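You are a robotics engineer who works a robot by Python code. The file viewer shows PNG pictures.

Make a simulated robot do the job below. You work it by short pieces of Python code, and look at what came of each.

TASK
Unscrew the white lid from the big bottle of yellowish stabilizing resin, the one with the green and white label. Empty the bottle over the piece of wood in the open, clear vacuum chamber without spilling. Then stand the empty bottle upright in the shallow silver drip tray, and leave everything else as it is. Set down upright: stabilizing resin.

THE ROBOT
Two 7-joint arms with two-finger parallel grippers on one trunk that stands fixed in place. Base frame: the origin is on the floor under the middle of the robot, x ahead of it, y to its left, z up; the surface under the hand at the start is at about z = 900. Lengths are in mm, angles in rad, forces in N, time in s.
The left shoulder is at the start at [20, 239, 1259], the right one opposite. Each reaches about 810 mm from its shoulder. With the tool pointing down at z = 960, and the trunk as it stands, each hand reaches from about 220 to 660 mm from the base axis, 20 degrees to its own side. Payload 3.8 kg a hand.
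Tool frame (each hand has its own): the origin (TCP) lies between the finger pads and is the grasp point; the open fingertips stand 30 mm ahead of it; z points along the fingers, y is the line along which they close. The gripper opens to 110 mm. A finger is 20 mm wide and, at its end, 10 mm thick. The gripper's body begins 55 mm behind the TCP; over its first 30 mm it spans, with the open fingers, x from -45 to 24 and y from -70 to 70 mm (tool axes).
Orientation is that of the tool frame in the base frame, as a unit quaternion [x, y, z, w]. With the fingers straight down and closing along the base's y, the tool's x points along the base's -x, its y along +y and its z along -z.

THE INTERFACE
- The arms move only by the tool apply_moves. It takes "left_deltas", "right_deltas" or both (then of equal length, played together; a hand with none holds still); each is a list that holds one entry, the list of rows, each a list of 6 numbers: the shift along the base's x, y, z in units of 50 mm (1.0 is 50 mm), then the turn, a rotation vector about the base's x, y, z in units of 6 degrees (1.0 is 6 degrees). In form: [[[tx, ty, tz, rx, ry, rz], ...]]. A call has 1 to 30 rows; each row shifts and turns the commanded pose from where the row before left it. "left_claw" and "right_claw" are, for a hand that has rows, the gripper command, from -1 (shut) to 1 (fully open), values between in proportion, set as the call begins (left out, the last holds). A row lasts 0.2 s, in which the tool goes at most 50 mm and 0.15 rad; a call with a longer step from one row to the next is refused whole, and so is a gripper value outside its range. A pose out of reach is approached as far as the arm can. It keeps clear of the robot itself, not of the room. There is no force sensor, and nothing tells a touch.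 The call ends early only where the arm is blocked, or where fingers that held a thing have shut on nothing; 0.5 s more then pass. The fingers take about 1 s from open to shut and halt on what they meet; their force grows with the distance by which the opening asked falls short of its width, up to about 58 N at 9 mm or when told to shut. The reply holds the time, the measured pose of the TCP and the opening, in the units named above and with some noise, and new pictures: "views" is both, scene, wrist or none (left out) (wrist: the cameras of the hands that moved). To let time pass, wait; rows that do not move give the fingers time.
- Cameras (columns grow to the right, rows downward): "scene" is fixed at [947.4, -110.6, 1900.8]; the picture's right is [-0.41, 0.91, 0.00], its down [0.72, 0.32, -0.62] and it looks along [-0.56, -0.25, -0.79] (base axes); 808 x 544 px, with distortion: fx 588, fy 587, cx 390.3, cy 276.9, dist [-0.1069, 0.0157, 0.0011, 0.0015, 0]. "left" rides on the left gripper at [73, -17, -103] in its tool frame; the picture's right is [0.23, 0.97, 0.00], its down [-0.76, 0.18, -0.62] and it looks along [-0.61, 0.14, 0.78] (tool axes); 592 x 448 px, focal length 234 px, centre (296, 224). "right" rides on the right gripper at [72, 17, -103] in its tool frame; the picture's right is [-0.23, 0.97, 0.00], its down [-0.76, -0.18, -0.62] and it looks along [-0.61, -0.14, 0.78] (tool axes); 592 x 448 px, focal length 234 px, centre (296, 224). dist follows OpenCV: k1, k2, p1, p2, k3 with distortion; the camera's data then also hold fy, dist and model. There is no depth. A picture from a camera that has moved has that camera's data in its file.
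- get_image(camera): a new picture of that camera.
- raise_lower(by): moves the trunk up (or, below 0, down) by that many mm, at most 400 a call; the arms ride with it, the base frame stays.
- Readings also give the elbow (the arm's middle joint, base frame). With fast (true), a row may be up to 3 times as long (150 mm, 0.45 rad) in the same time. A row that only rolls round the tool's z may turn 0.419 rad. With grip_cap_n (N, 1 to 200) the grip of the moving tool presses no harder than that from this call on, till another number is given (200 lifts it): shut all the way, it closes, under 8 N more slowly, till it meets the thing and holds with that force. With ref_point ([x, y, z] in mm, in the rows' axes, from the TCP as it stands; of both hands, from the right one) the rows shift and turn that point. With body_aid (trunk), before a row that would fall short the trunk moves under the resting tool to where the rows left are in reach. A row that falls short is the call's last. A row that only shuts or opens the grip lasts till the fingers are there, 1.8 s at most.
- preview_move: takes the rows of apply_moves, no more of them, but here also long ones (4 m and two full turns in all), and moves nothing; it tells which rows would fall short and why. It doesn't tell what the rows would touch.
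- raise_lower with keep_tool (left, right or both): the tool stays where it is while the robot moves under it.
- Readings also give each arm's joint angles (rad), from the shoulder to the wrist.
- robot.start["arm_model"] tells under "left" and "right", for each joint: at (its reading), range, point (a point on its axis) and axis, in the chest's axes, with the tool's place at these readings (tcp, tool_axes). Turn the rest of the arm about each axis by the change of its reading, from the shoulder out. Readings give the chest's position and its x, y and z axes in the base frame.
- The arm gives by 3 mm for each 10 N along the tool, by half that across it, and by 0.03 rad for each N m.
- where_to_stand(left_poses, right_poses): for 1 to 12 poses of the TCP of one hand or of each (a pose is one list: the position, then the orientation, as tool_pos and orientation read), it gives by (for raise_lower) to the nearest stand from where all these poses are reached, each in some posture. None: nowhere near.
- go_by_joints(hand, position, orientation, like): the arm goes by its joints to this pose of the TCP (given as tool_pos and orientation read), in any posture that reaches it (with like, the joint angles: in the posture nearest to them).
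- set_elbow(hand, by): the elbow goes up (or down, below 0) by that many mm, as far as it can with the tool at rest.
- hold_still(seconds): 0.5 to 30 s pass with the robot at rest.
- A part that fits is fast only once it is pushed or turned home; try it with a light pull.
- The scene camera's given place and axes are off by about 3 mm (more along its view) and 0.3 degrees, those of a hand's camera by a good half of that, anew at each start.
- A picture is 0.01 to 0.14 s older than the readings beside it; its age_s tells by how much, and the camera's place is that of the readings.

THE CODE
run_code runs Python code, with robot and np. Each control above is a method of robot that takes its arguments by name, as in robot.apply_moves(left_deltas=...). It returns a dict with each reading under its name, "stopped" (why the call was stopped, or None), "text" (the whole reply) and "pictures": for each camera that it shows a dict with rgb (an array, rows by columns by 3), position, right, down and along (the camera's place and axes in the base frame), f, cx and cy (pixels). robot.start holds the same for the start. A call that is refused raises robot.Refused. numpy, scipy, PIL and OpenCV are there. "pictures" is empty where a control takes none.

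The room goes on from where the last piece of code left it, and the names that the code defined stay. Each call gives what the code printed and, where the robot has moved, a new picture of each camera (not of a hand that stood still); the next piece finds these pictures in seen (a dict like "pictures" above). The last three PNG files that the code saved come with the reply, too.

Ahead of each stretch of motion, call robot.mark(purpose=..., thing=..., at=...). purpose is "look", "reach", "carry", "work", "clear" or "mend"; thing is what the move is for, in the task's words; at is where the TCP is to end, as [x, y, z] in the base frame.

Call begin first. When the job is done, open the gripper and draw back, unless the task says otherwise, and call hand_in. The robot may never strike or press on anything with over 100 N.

Request:
begin()

```text
The code runs in /workdir/runs/start0.
t: 0.0
left_tool_pos: [421.9, -7.5, 1391.7]
left_orientation: [-0.001, 1.0, 0.0, 0.001]
left_opening: 110.1
left_joint angles: [2.182, 0.035, -1.438, 1.009, -1.096, 1.995, -2.019]
left_elbow: [284.0, 220.1, 1447.5]
right_tool_pos: [241.7, -374.4, 1414.6]
right_orientation: [-0.001, 1.0, 0.0, 0.0]
right_opening: 109.9
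right_joint angles: [0.175, 2.18, 0.545, 1.798, -0.724, 2.011, -2.592]
right_elbow: [11.4, -493.1, 1459.9]
trunk travel left (down, up): [-356.0, 214.0]
chest position: [-0.3, 0.0, 1258.6]
chest axes: [[1.0, 0.0, 0.0], [0.0, 1.0, 0.0], [0.0, 0.0, 1.0]]
at 0 s; pictures: scene, right, left
```

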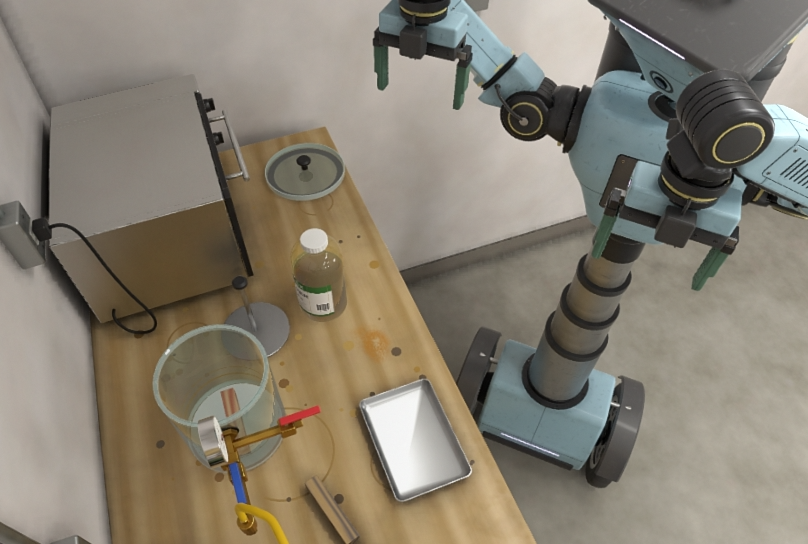

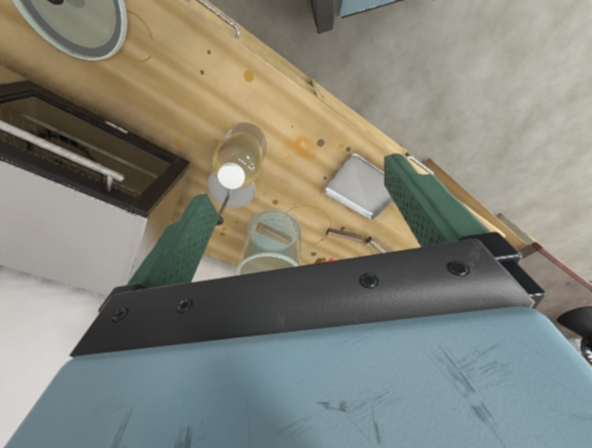

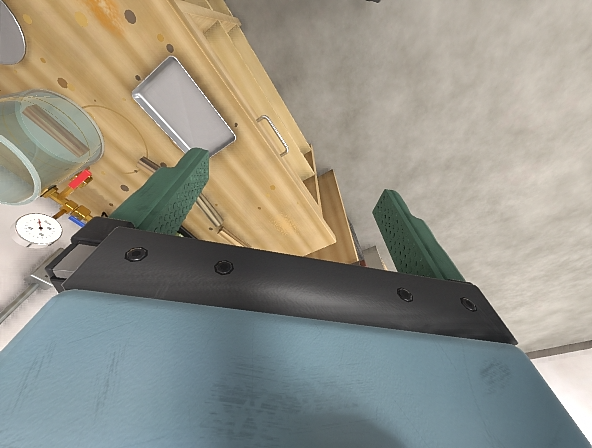

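```python
import json
S=robot.start
print(S.keys())
for k,v in S.items():
    if k not in('pictures',): print(k, v)
for c,p in S['pictures'].items():
    print(c,{k:(v if k!='rgb' else v.shape) for k,v in p.items()})
from PIL import Image
im=Image.fromarray(S['pictures']['scene']['rgb'])
im.crop((130,200,480,544)).resize((1400,1376),Image.LANCZOS).save('a.png')
```

```text
dict_keys(['stopped', 'text', 't', 'left_tool_pos', 'left_orientation', 'left_opening', 'left_joint angles', 'left_elbow', 'right_tool_pos', 'right_orientation', 'right_opening', 'right_joint angles', 'right_elbow', 'trunk travel left (down, up)', 'chest position', 'chest axes', 'pictures', 'arm_model'])
stopped None
text t: 0.0
left_tool_pos: [421.9, -7.5, 1391.7]
left_orientation: [-0.001, 1.0, 0.0, 0.001]
left_opening: 110.1
left_joint angles: [2.182, 0.035, -1.438, 1.009, -1.096, 1.995, -2.019]
left_elbow: [284.0, 220.1, 1447.5]
right_tool_pos: [241.7, -374.4, 1414.6]
right_orientation: [-0.001, 1.0, 0.0, 0.0]
right_opening: 109.9
right_joint angles: [0.175, 2.18, 0.545, 1.798, -0.724, 2.011, -2.592]
right_elbow: [11.4, -493.1, 1459.9]
trunk travel left (down, up): [-356.0, 214.0]
chest position: [-0.3, 0.0, 1258.6]
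chest axes: [[1.0, 0.0, 0.0], [0.0, 1.0, 0.0], [0.0, 0.0, 1.0]]
t 0.0
left_tool_pos [421.9, -7.5, 1391.7]
left_orientation [-0.001, 1.0, 0.0, 0.001]
left_opening 110.1
left_joint angles [2.182, 0.035, -1.438, 1.009, -1.096, 1.995, -2.019]
left_elbow [284.0, 220.1, 1447.5]
right_tool_pos [241.7, -374.4, 1414.6]
right_orientation [-0.001, 1.0, 0.0, 0.0]
right_opening 109.9
right_joint angles [0.175, 2.18, 0.545, 1.798, -0.724, 2.011, -2.592]
right_elbow [11.4, -493.1, 1459.9]
trunk travel left (down, up) [-356.0, 214.0]
chest position [-0.3, 0.0, 1258.6]
chest axes [[1.0, 0.0, 0.0], [0.0, 1.0, 0.0], [0.0, 0.0, 1.0]]
arm_model {'left': {'at': [2.18096, 0.03438, -1.43902, 1.00915, -1.09572, 1.99526, -2.01935], 'range': [[-1.15192, 2.96706], [-0.40143, 2.56563], [-2.56563, 2.56563], [0.03491, 2.51327], [-2.86234, 2.86234], [-2.00713, 2.00713], [-3.00197, 3.00197]], 'point': [[20.0, 169.8, 0.0], [20.0, 238.8, 0.0], [99.2, 242.1, 55.4], [282.7, 220.6, 188.4], [341.7, 158.9, 240.0], [421.8, -7.0, 323.5], [421.9, -7.1, 268.5]], 'axis': [[0.0, -1.0, 0.0], [-0.573, 0.0, 0.8196], [-0.8191, -0.0344, -0.5726], [0.5717, -0.1313, -0.8099], [-0.3962, 0.8202, -0.4127], [0.9004, 0.435, 0.0002], [-0.0006, 0.0007, 1.0]], 'slides': [False, False, False, False, False, False, False], 'tcp': [421.9, -7.2, 133.5], 'tool_axes': [[-1.0, -0.0014, -0.0006], [-0.0014, 1.0, -0.0007], [0.0006, -0.0007, -1.0]]}, 'right': {'at': [0.17541, 2.18061, 0.54419, 1.79821, -0.72466, 2.00992, -2.59146], 'range': [[-1.15192, 2.96706], [-0.40143, 2.56563], [-2.56563, 2.56563], [0.03491, 2.51327], [-2.86234, 2.86234], [-2.00713, 2.00713], [-3.00197, 3.00197]], 'point': [[20.0, -169.8, 0.0], [20.0, -238.8, 0.0], [10.3, -318.1, 54.5], [10.5, -494.3, 198.6], [86.2, -470.8, 259.1], [242.2, -375.0, 345.2], [242.2, -374.9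, 290.2]], 'axis': [[0.0, -1.0, 0.0], [-0.9847, 0.0, -0.1744], [-0.0999, -0.8197, 0.564], [-0.6322, 0.49, 0.6002], [0.7711, 0.4738, 0.4254], [-0.5237, 0.8519, 0.0004], [0.0, 0.0005, -1.0]], 'slides': [False, False, False, False, False, False, False], 'tcp': [242.2, -374.9, 155.2], 'tool_axes': [[-1.0, -0.0011, 0.0], [-0.0011, 1.0, 0.0005], [0.0, 0.0005, -1.0]]}}
scene {'position': array([ 947.4, -110.6, 1900.8]), 'right': array([-0.4069,  0.9135,  0.    ]), 'down': array([ 0.7187,  0.3201, -0.6173]), 'along': array([-0.5639, -0.2512, -0.7867]), 'f': 588.0, 'cx': 390.3, 'cy': 276.9, 'fy': 587.0, 'dist': array([-0.1069,  0.0157,  0.0011,  0.0015,  0.    ]), 'model': 'radial', 'age_s': 0.073, 'rgb': (544, 808, 3)}
right {'position': array([ 169.6, -356.3, 1517.9]), 'right': array([ 0.2258,  0.9742, -0.0011]), 'down': array([ 0.7625, -0.1761,  0.6225]), 'along': array([ 0.6063, -0.1414, -0.7826]), 'f': 233.9, 'cx': 296.0, 'cy': 224.0, 'age_s': 0.023, 'rgb': (448, 592, 3)}
left {'position': array([ 349. ,  -23.9, 1495. ]), 'right': array([-2.290e-01,  9.734e-01, -7.000e-04]), 'down': array([0.7605, 0.1794, 0.6241]), 'along': array([ 0.6076,  0.1424, -0.7813]), 'f': 233.9, 'cx': 296.0, 'cy': 224.0, 'age_s': 0.024, 'rgb': (448, 592, 3)}
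at 0 s; pictures: a.png
```

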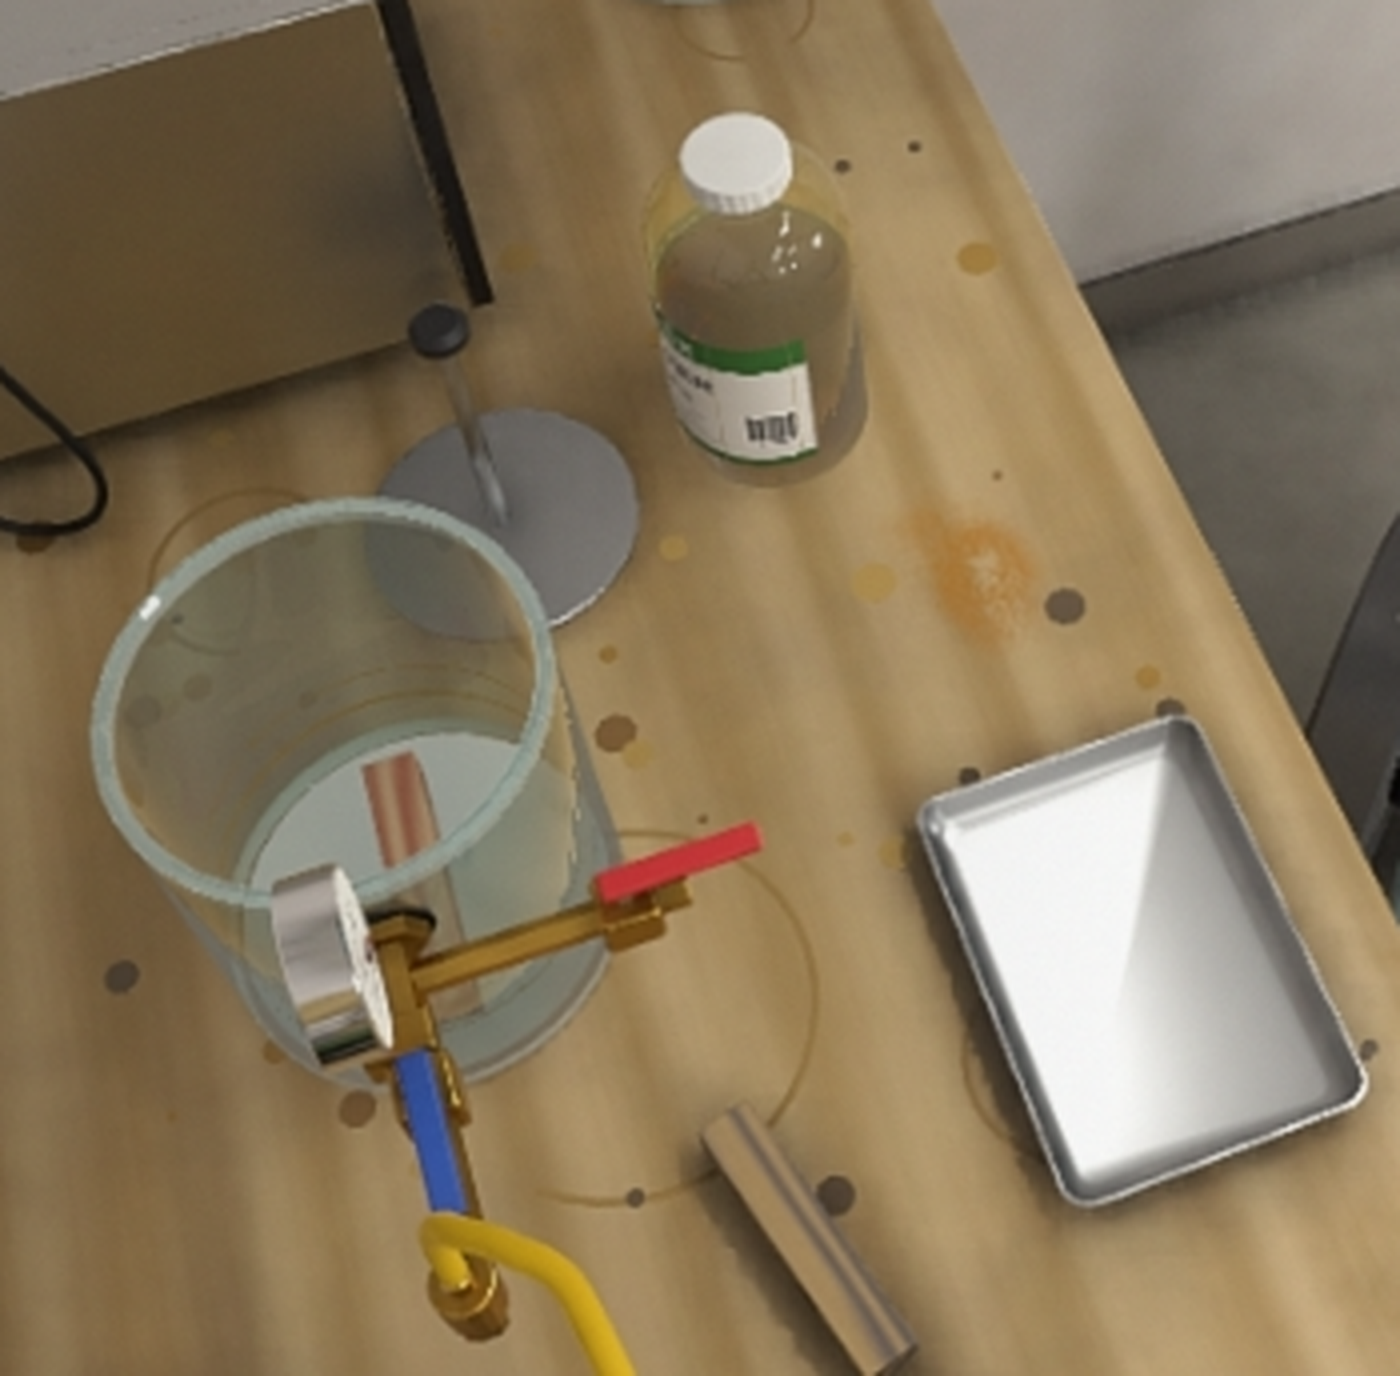

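```python
import cv2
from PIL import Image, ImageDraw
from scipy.spatial.transform import Rotation as Rot
np.set_printoptions(precision=3,suppress=True,linewidth=150)
def ray(p,u,v):
    if 'dist' in p and p['dist'] is not None:
        K=np.array([[p['f'],0,p['cx']],[0,p.get('fy',p['f']),p['cy']],[0,0,1]])
        x,y=cv2.undistortPointsIter(np.array([[[u,v]]],float),K,np.array(p['dist']),None,None,(3,50,1e-9))[0,0]
    else: x,y=(u-p['cx'])/p['f'],(v-p['cy'])/p['f']
    d=x*p['right']+y*p['down']+p['along']
    return np.array(p['position'],float),d/np.linalg.norm(d)
def onz(p,u,v,z):
    o,d=ray(p,u,v); return o+d*(z-o[2])/d[2]
def proj(p,P):
    P=np.atleast_2d(np.array(P,float))-p['position']
    c=np.stack([P@p['right'],P@p['down'],P@p['along']],1)
    if 'dist' in p and p['dist'] is not None:
        K=np.array([[p['f'],0,p['cx']],[0,p.get('fy',p['f']),p['cy']],[0,0,1]])
        return cv2.projectPoints(c,np.zeros(3),np.zeros(3),K,np.array(p['dist']))[0][:,0]
    return np.stack([p['cx']+p['f']*c[:,0]/c[:,2],p['cy']+p['f']*c[:,1]/c[:,2]],1)
def tri(*obs):
    A=np.zeros((3,3));b=np.zeros(3);R=[]
    for p,u,v in obs:
        o,d=ray(p,u,v);M=np.eye(3)-np.outer(d,d);A+=M;b+=M@o;R.append((M,o))
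    X=np.linalg.solve(A,b)
    return X,[np.linalg.norm(M@(X-o)) for M,o in R]
def avg(cam,n=6):
    ps=[robot.get_image(camera=cam)['pictures'][cam] for i in range(n)]
    p=dict(ps[-1]);p['rgb']=np.mean([q['rgb'].astype(float) for q in ps],0).round().astype(np.uint8)
    for k in('position','right','down','along'):p[k]=np.mean([q[k] for q in ps],0)
    return p
def zoom(p,box,s,name,curves=(),grid=10,gain=None):
    x0,y0,x1,y1=box
    im=Image.fromarray(p['rgb']).crop(box).resize(((x1-x0)*s,(y1-y0)*s),Image.BICUBIC)
    if gain:
        a=np.array(im).astype(float); a=(a-a.mean())*gain+128; im=Image.fromarray(a.clip(0,255).astype(np.uint8))
    d=ImageDraw.Draw(im)
    if grid:
        for x in range(-(-x0//grid)*grid,x1,grid):
            X=(x-x0+.5)*s;d.line([X,0,X,8],fill='red');d.text((X+2,8),str(x),fill='red')
        for y in range(-(-y0//grid)*grid,y1,grid):
            Y=(y-y0+.5)*s;d.line([0,Y,8,Y],fill='red');d.text((10,Y-4),str(y),fill='red')
    for c in curves:
        q=proj(p,c)
        for u,v in q:
            X=(u-x0+.5)*s;Y=(v-y0+.5)*s
            d.ellipse([X-1,Y-1,X+1,Y+1],fill=(255,0,255))
    im.save(name)
def circ(x,y,z,r,n=60):
    t=np.linspace(0,2*np.pi,n,endpoint=False);return np.stack([x+r*np.cos(t),y+r*np.sin(t),z+0*t],1)
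sc0=avg('scene');r0=avg('right');l0=avg('left')
zoom(sc0,(270,215,370,335),10,'a.png')
zoom(r0,(180,100,340,290),7,'b.png')
zoom(l0,(0,40,260,270),5,'c.png')
```

```text
at 0 s; pictures: a.png, b.png, c.png
```

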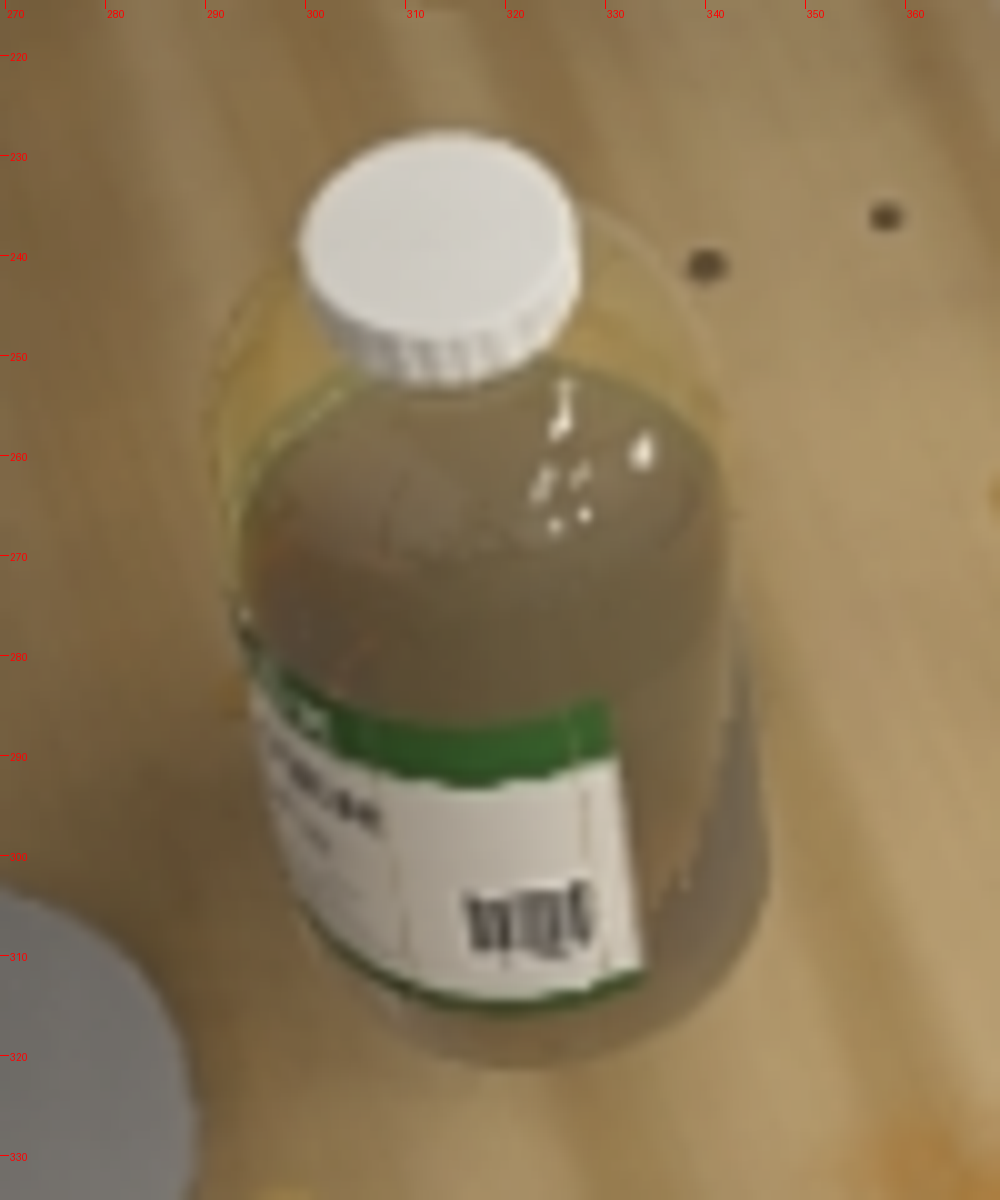

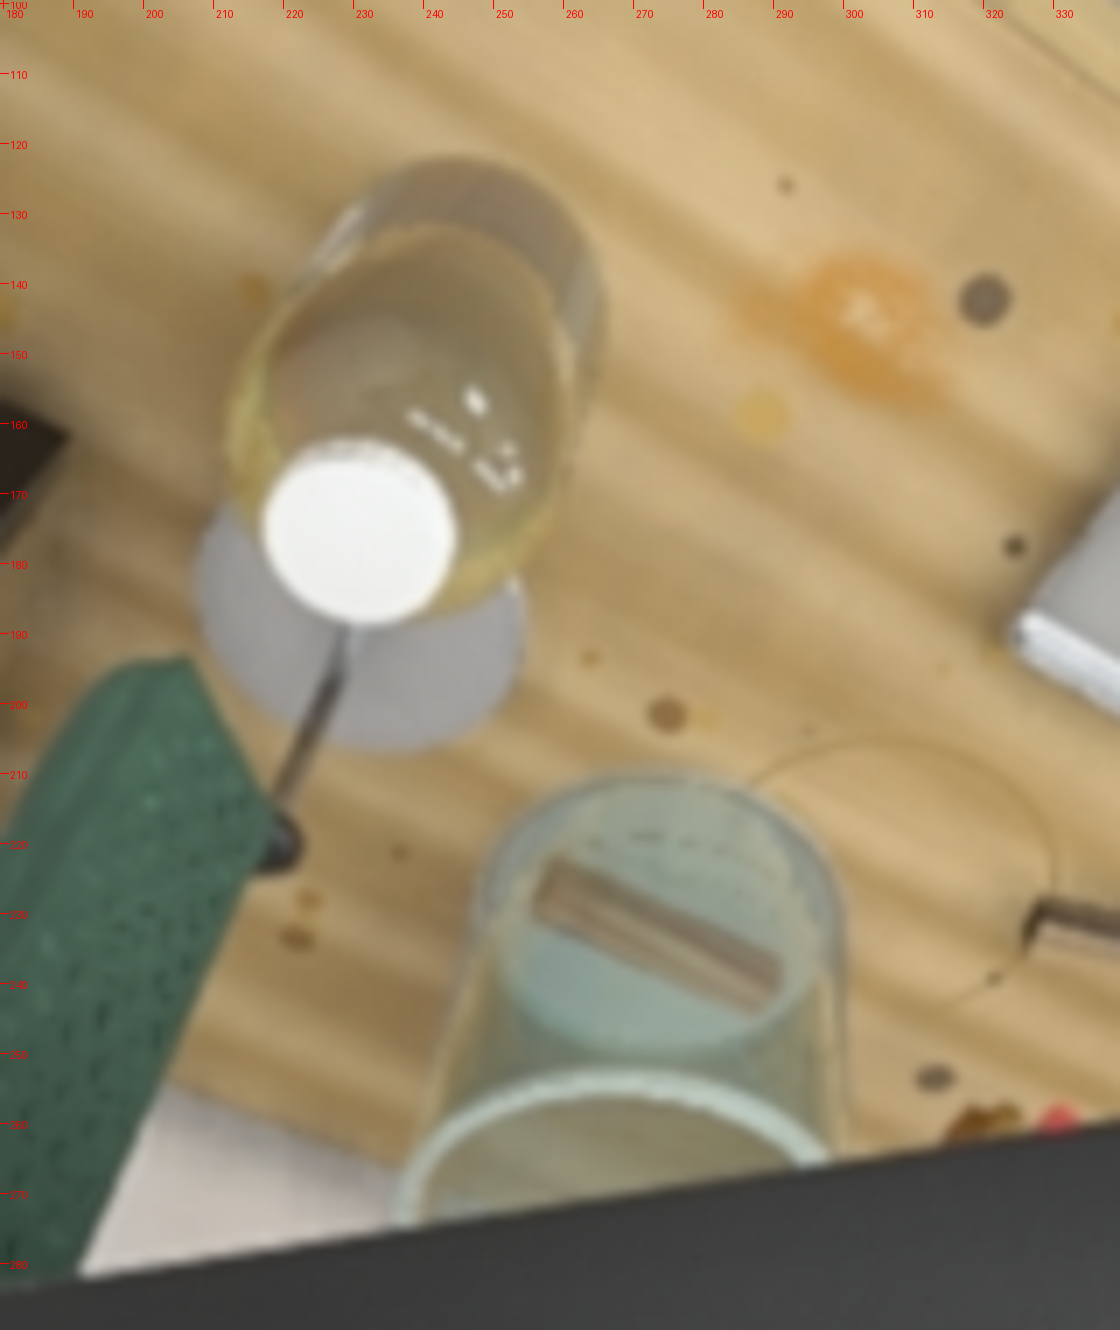

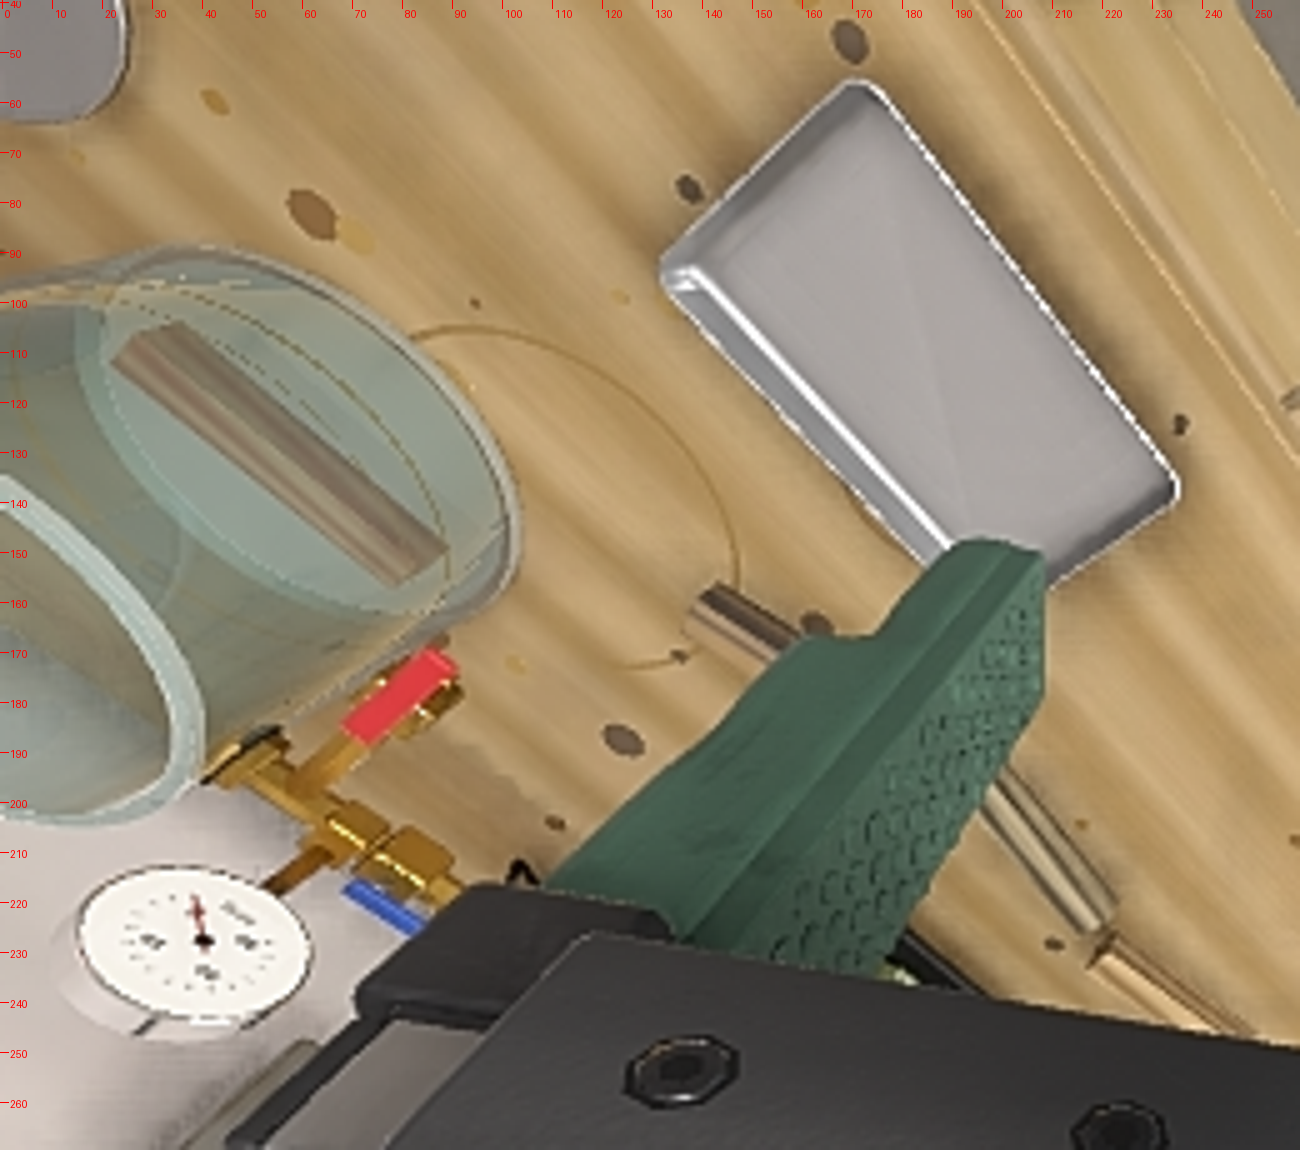

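```python
print('cap top',tri((sc0,313.1,238.0),(r0,230.9,176.6)))
print('spot1',tri((sc0,395.8,351.2),(r0,320.1,142.4),(l0,169.7,47.7)))
print('spot2',tri((sc0,283.5,382.9),(r0,274.9,201.6),(l0,62,82.3)))
print('spot3',tri((sc0,371.9,393.4),(r0,324.5,177.5),(l0,137.5,77.2)))
print('spot4',tri((sc0,288.4,499),(r0,321.5,239.3),(l0,135.4,170.6)))
print('knob',tri((sc0,239.2,282),(r0,217.5,220.3)))
zoom(sc0,(140,260,340,500),6,'a.png')
zoom(sc0,(340,360,490,520),7,'b.png')
zoom(sc0,(0,60,420,360),3,'c.png',grid=20)
```

```text
cap top (array([ 348.65 , -530.809, 1100.449]), [np.float64(1.238056808996823), np.float64(1.2380568089966142)])
spot1 (array([ 407.742, -325.685,  873.711]), [np.float64(31.75489023308618), np.float64(17.819099764196643), np.float64(46.32471867998489)])
spot2 (array([ 546.114, -512.71 ,  895.302]), [np.float64(0.7598039463938353), np.float64(2.322472840183143), np.float64(2.7292635076739216)])
spot3 (array([ 497.239, -347.664,  896.816]), [np.float64(1.4973351334494562), np.float64(2.4460959437149046), np.float64(3.1550212709976178)])
spot4 (array([ 736.38 , -394.358,  895.655]), [np.float64(0.17123244980167304), np.float64(3.20317915201506), np.float64(3.299291614956428)])
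knob (array([ 468.277, -624.541, 1061.613]), [np.float64(0.0377956771714302), np.float64(0.0377956771716272)])
at 0 s; pictures: a.png, b.png, c.png
```

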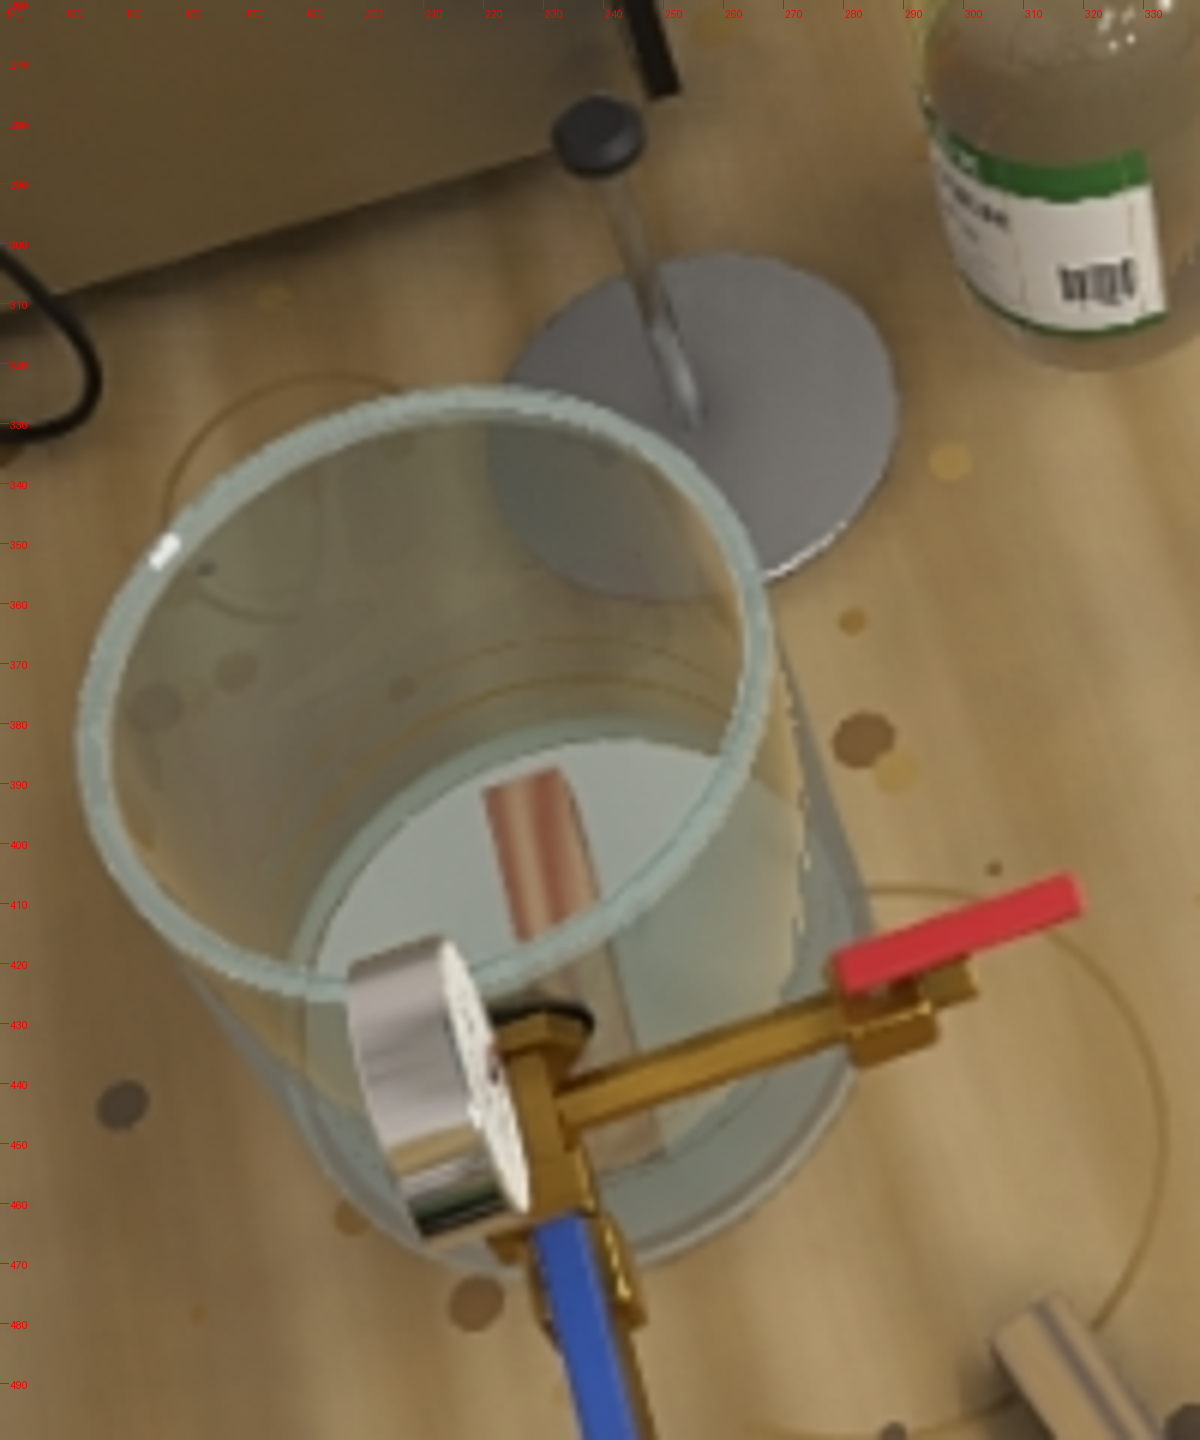

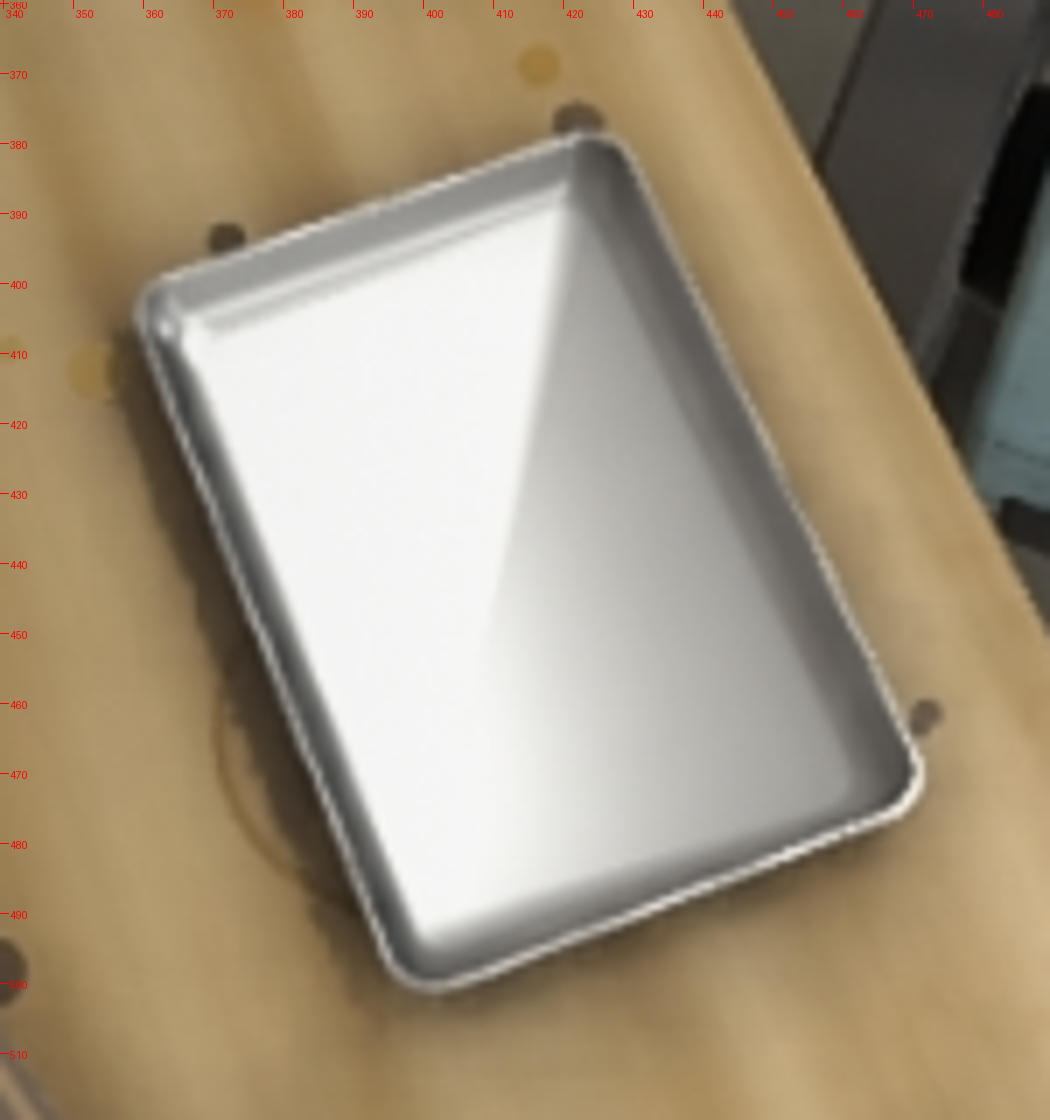

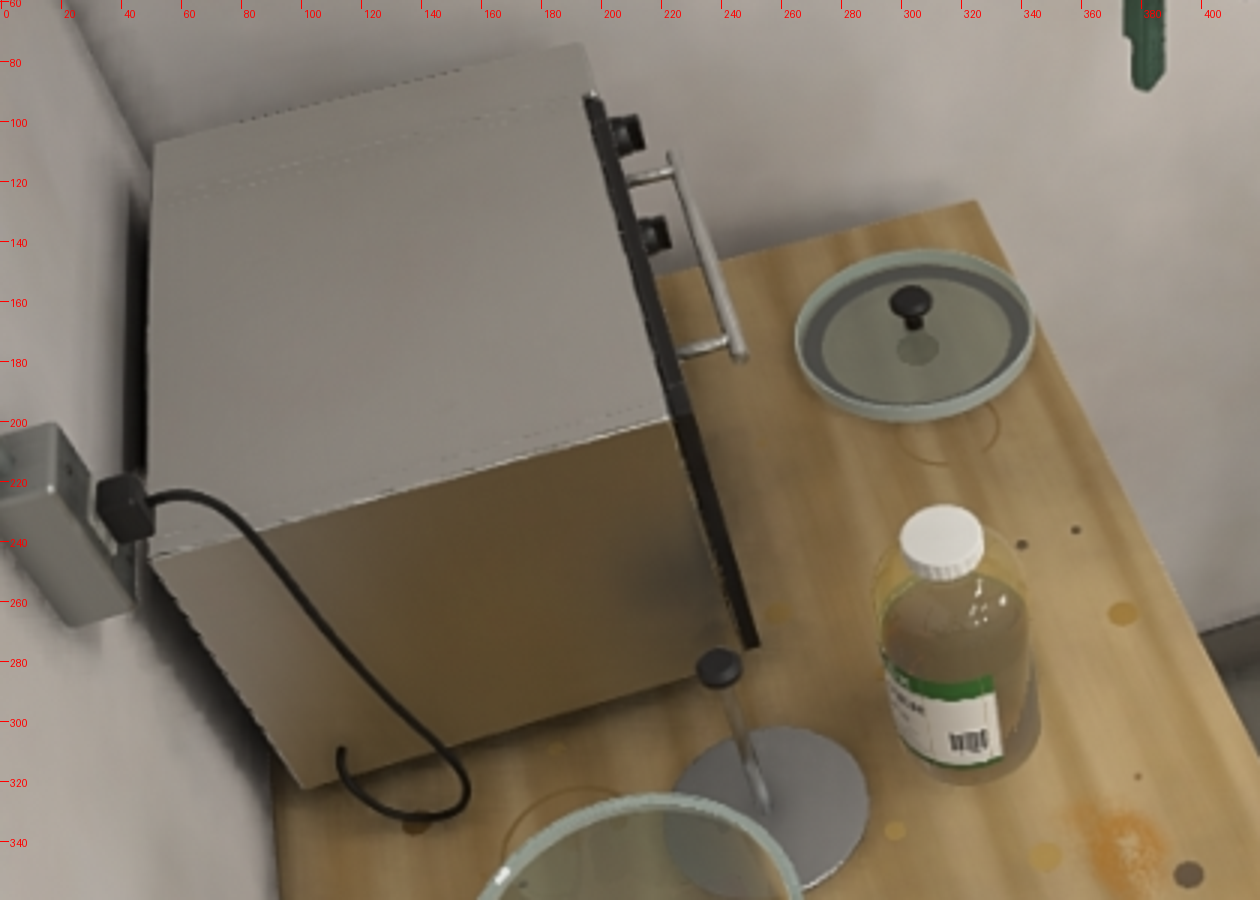

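```python
from scipy.optimize import least_squares
def Z(box,s,pts): return [(box[0]+x/s-.5,box[1]+y/s-.5) for x,y in pts]
rim_s=Z((140,260),6,[(165,551),(92,740),(150,900),(300,983),(540,955),(700,810),(759,630),(700,480),(500,398),(300,448)])
rim_r=Z((180,100),7,[(408,1215),(470,1125),(620,1080),(750,1112),(812,1155)])
rim_l=Z((0,40),5,[(10,495),(110,580),(186,720),(150,798),(60,815)])
def fitc(obs,x0,z=None):
    def res(x):
        zz=x[2] if z is None else z
        return [np.linalg.norm(onz(p,u,v,zz)[:2]-x[:2])-x[3] for p,pts in obs for u,v in pts]
    r=least_squares(res,x0);return r.x,np.abs(r.fun).max()
print('rim',fitc([(sc0,rim_s),(r0,rim_r),(l0,rim_l)],[630,-560,1100,80]))
print('rim',fitc([(sc0,rim_s),(r0,rim_r)],[630,-560,1100,80]))
print('rim',fitc([(sc0,rim_s),(l0,rim_l)],[630,-560,1100,80]))
cap_s=Z((270,215),10,[(301,242),(340,168),(450,130),(540,165),(573,225),(530,300),(430,338),(340,308)])
cap_r=Z((180,100),7,[(263,525),(290,590),(365,624),(430,600),(456,535),(420,475),(345,458),(285,480)])
print('cap',fitc([(sc0,cap_s),(r0,cap_r)],[348,-530,1100,24]))
base_s=Z((270,215),10,[(770,870),(740,970),(650,1040),(520,1070),(410,1040)])
base_r=Z((180,100),7,[(380,182),(455,157),(540,185),(595,250),(607,310)])
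print('base',fitc([(sc0,base_s),(r0,base_r)],[348,-530,897,48],z=900))
for uv in Z((340,360),7,[(132,290),(615,122),(932,797),(405,1002)]): print('tray',onz(sc0,*uv,917))
print('traycorner',tri((sc0,*Z((340,360),7,[(142,293)])[0]),(l0,*Z((0,40),5,[(660,270)])[0])),tri((sc0,*Z((340,360),7,[(610,135)])[0]),(l0,*Z((0,40),5,[(860,80)])[0])),tri((sc0,*Z((340,360),7,[(920,790)])[0]),(l0,*Z((0,40),5,[(1179,492)])[0])))
for uv in [(326,127),(400,270),(535,543),(92,323),(113,543)]: print('table',onz(sc0,*uv,897))
for uv in [(101,322),(252,274)]: print('ovenbot',onz(sc0,*uv,910))
print('oven top corner',tri((sc0,222,199),(r0,148,216)))
print('handle end',tri((sc0,246,178),(r0,123,178)))
print('gauge',tri((sc0,219.5,438),(l0,40.5,227.5)))
print('red',tri((sc0,318,407),(l0,89,171)))
print('lid',onz(sc0,305,175,905))
# ortho view
xs=np.arange(1000,-400,-1.5);ys=np.arange(100,-1100,-1.5)
X,Y=np.meshgrid(xs,ys,indexing='ij')
q=proj(sc0,np.stack([X.ravel(),Y.ravel(),0*X.ravel()+897],1)).reshape(*X.shape,2).astype(np.float32)
o=Image.fromarray(cv2.remap(sc0['rgb'],q[...,0],q[...,1],cv2.INTER_CUBIC));d=ImageDraw.Draw(o)
for x in range(-300,1000,100): d.line([0,(1000-x)/1.5,800,(1000-x)/1.5],fill=(80,80,255));d.text((0,(1000-x)/1.5),str(x),fill='red')
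for y in range(-1000,100,100): d.line([(100-y)/1.5,0,(100-y)/1.5,1000],fill=(80,80,255));d.text(((100-y)/1.5,0),str(y),fill='red')
o.save('a.png')
zoom(r0,(0,0,592,448),2,'b.png',grid=20)
```

```text
rim (array([ 658.041, -547.066, 1093.537,   86.738]), np.float64(5.900705902833408))
rim (array([ 659.179, -545.607, 1098.082,   87.009]), np.float64(1.7498579300706751))
rim (array([ 656.347, -549.836, 1089.825,   88.05 ]), np.float64(2.063877780562052))
cap (array([ 348.606, -530.323, 1101.801,   25.659]), np.float64(3.688540032251783))
base (array([ 348.27, -530.21,  897.  ,   48.75]), np.float64(1.0758007732321317))
tray [ 530.275 -360.576  917.   ]
tray [ 432.675 -263.66   917.   ]
tray [ 574.039 -123.729  917.   ]
tray [ 671.416 -221.037  917.   ]
traycorner (array([ 527.344, -358.552,  909.167]), [np.float64(1.299846268745485), np.float64(1.2998462687453491)]) (array([ 434.812, -263.565,  912.448]), [np.float64(0.5999107674494176), np.float64(0.5999107674494605)]) (array([ 571.976, -126.289,  912.356]), [np.float64(0.8085241098475836), np.float64(0.8085241098475918)])
table [-179.087 -805.875  897.   ]
table [ 201.661 -419.545  897.   ]
table [637.102   9.458 897.   ]
table [ 595.902 -954.948  897.   ]
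table [ 928.305 -623.56   897.   ]
ovenbot [ 590.292 -927.753  910.   ]
ovenbot [ 351.678 -703.862  910.   ]
oven top corner (array([ 370.329, -703.509, 1150.492]), [np.float64(2.426258627069102), np.float64(2.426258627069243)])
handle end (array([ 291.701, -706.39 , 1136.693]), [np.float64(0.9632838834332788), np.float64(0.963283883433121)])
gauge (array([ 754.382, -454.011, 1135.425]), [np.float64(1.498637748897257), np.float64(1.4986377488973213)])
red (array([ 635.413, -368.172, 1080.632]), [np.float64(2.4770939234712053), np.float64(2.477093923471213)])
lid [  23.129 -756.902  905.   ]
at 0 s; pictures: a.png, b.png
```

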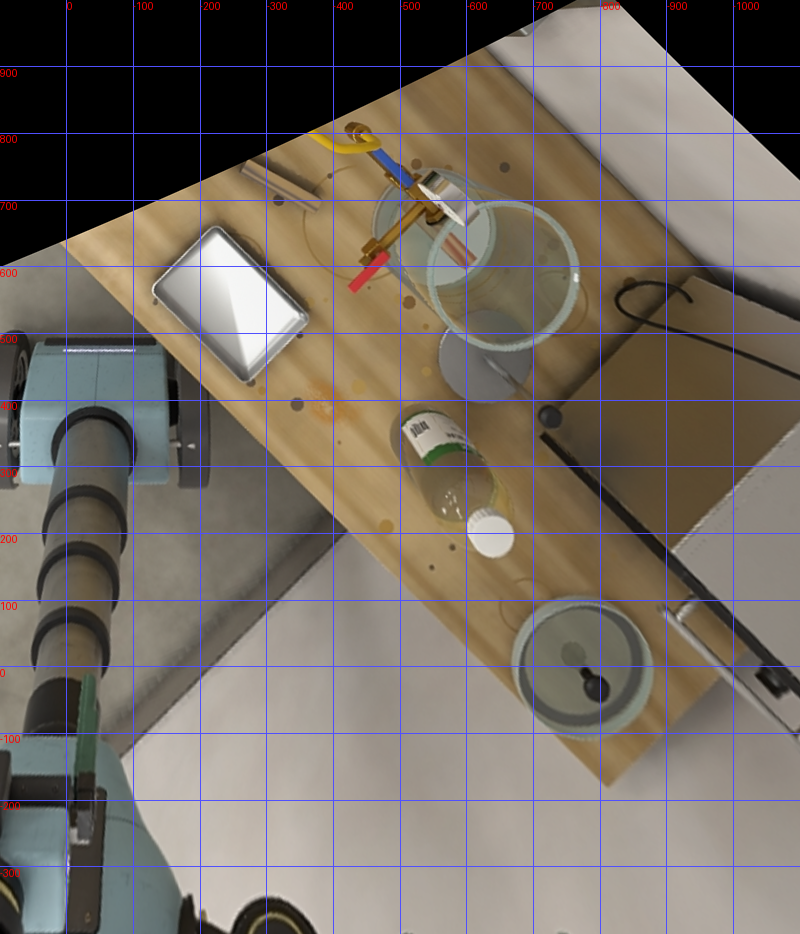

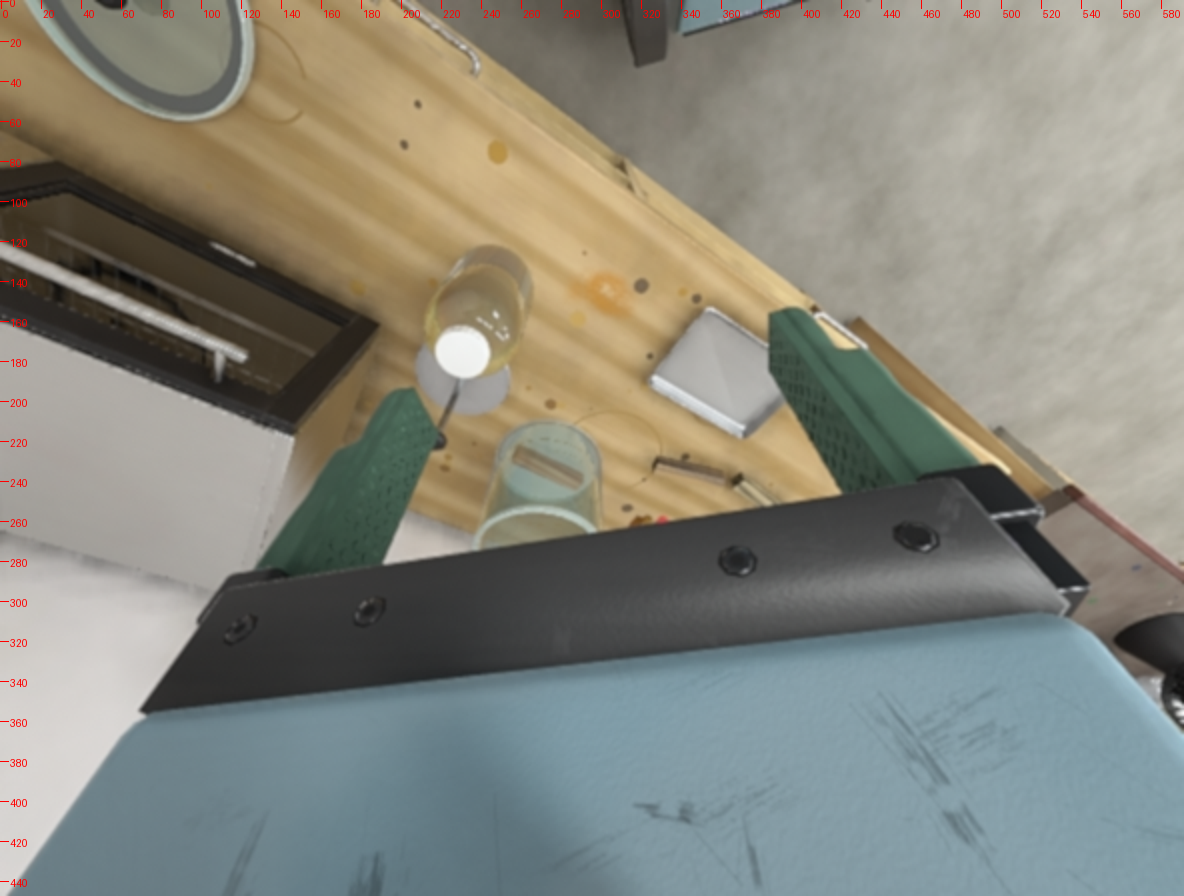

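```python
AM=S['arm_model']
def fk(h,q,chest=(0,0,1258.6),allp=False):
    m=AM[h];R=np.eye(3);t=np.zeros(3);pts=[];axs=[]
    for i in range(7):
        a=np.array(m['axis'][i]);a=a/np.linalg.norm(a);p=np.array(m['point'][i])
        pts.append(R@p+t+chest);axs.append(R@a)
        Ri=Rot.from_rotvec(a*(q[i]-m['at'][i])).as_matrix()
        t=t+R@(p-Ri@p);R=R@Ri
    P=R@np.array(m['tcp'])+t+chest;T=R@np.array(m['tool_axes']).T
    return (P,T,np.array(pts),np.array(axs)) if allp else (P,T)
for h in('left','right'):
    print(fk(h,S[h+'_joint angles']))
    for e in(0.035,0.2,0.3,0.5,0.7,1.0):
        P,T,pts,axs=fk(h,[0,0,0,e,0,0,0],allp=True);print(e,np.linalg.norm(pts[5]-pts[1]))
    print(fk(h,[0]*7,allp=True))
def side(az):
    z=np.array([np.cos(az),np.sin(az),0]);x=np.array([0,0,1.]);return np.stack([x,np.cross(z,x),z],1)
def rv(v): return Rot.from_rotvec(v).as_matrix()
def rows_of(poses):
    out=[]
    for (p0,R0),(p1,R1) in zip(poses[:-1],poses[1:]):
        out.append([float(v) for v in list((np.array(p1)-np.array(p0))/50)+list(Rot.from_matrix(R1@R0.T).as_rotvec()/np.radians(6))])
    return out
zoom(sc0,(360,0,490,120),8,'a.png')
zoom(sc0,(570,130,760,300),6,'b.png')
zoom(sc0,(270,215,370,335),10,'c.png',curves=[circ(348.4,-530.3,z,r) for z,r in[(900,48.5),(1040,48.5),(1101,25),(1084,25)]])
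```

```text
(array([ 421.829,   -7.083, 1392.842]), array([[-1.   , -0.002,  0.002],
       [-0.002,  1.   , -0.002],
       [-0.002, -0.002, -1.   ]]))
0.035 620.9127575251085
0.2 622.785674642503
0.3 621.8618515610199
0.5 615.3648608571672
0.7 602.7295868931267
1.0 572.5615931983681
(array([ 19.756, 238.765, 448.628]), array([[-1.,  0., -0.],
       [ 0.,  1.,  0.],
       [ 0.,  0., -1.]]), array([[  20.   ,  169.8  , 1258.6  ],
       [  20.   ,  238.8  , 1258.6  ],
       [  20.022,  238.776, 1161.891],
       [  49.543,  238.771,  936.165],
       [  19.987,  238.735,  840.892],
       [  19.934,  238.787,  638.628],
       [  19.846,  238.758,  583.628]]), array([[ 0., -1.,  0.],
       [ 1.,  0., -0.],
       [ 0., -0.,  1.],
       [-0., -1., -0.],
       [ 0., -0.,  1.],
       [ 0., -1., -0.],
       [ 0., -0.,  1.]]))
(array([ 242.022, -374.89 , 1413.825]), array([[-1.   , -0.002, -0.001],
       [-0.002,  1.   ,  0.001],
       [ 0.001,  0.001, -1.   ]]))
0.035 620.8810938493714
0.2 622.7535649101486
0.3 621.8295671973574
0.5 615.3324457021757
0.7 602.6973320914444
1.0 572.5301156019182
(array([  19.866, -238.897,  448.659]), array([[-1.,  0., -0.],
       [ 0.,  1., -0.],
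       [ 0., -0., -1.]]), array([[  20.   , -169.8  , 1258.6  ],
       [  20.   , -238.8  , 1258.6  ],
       [  19.942, -238.762, 1161.89 ],
       [  49.534, -238.806,  936.201],
       [  19.992, -238.778,  840.963],
       [  19.924, -238.746,  638.659],
       [  19.88 , -238.814,  583.659]]), array([[ 0., -1.,  0.],
       [-1.,  0.,  0.],
       [-0., -0., -1.],
       [-0., -1.,  0.],
       [-0., -0., -1.],
       [-0., -1.,  0.],
       [-0., -0., -1.]]))
at 0 s; pictures: a.png, b.png, c.png
```

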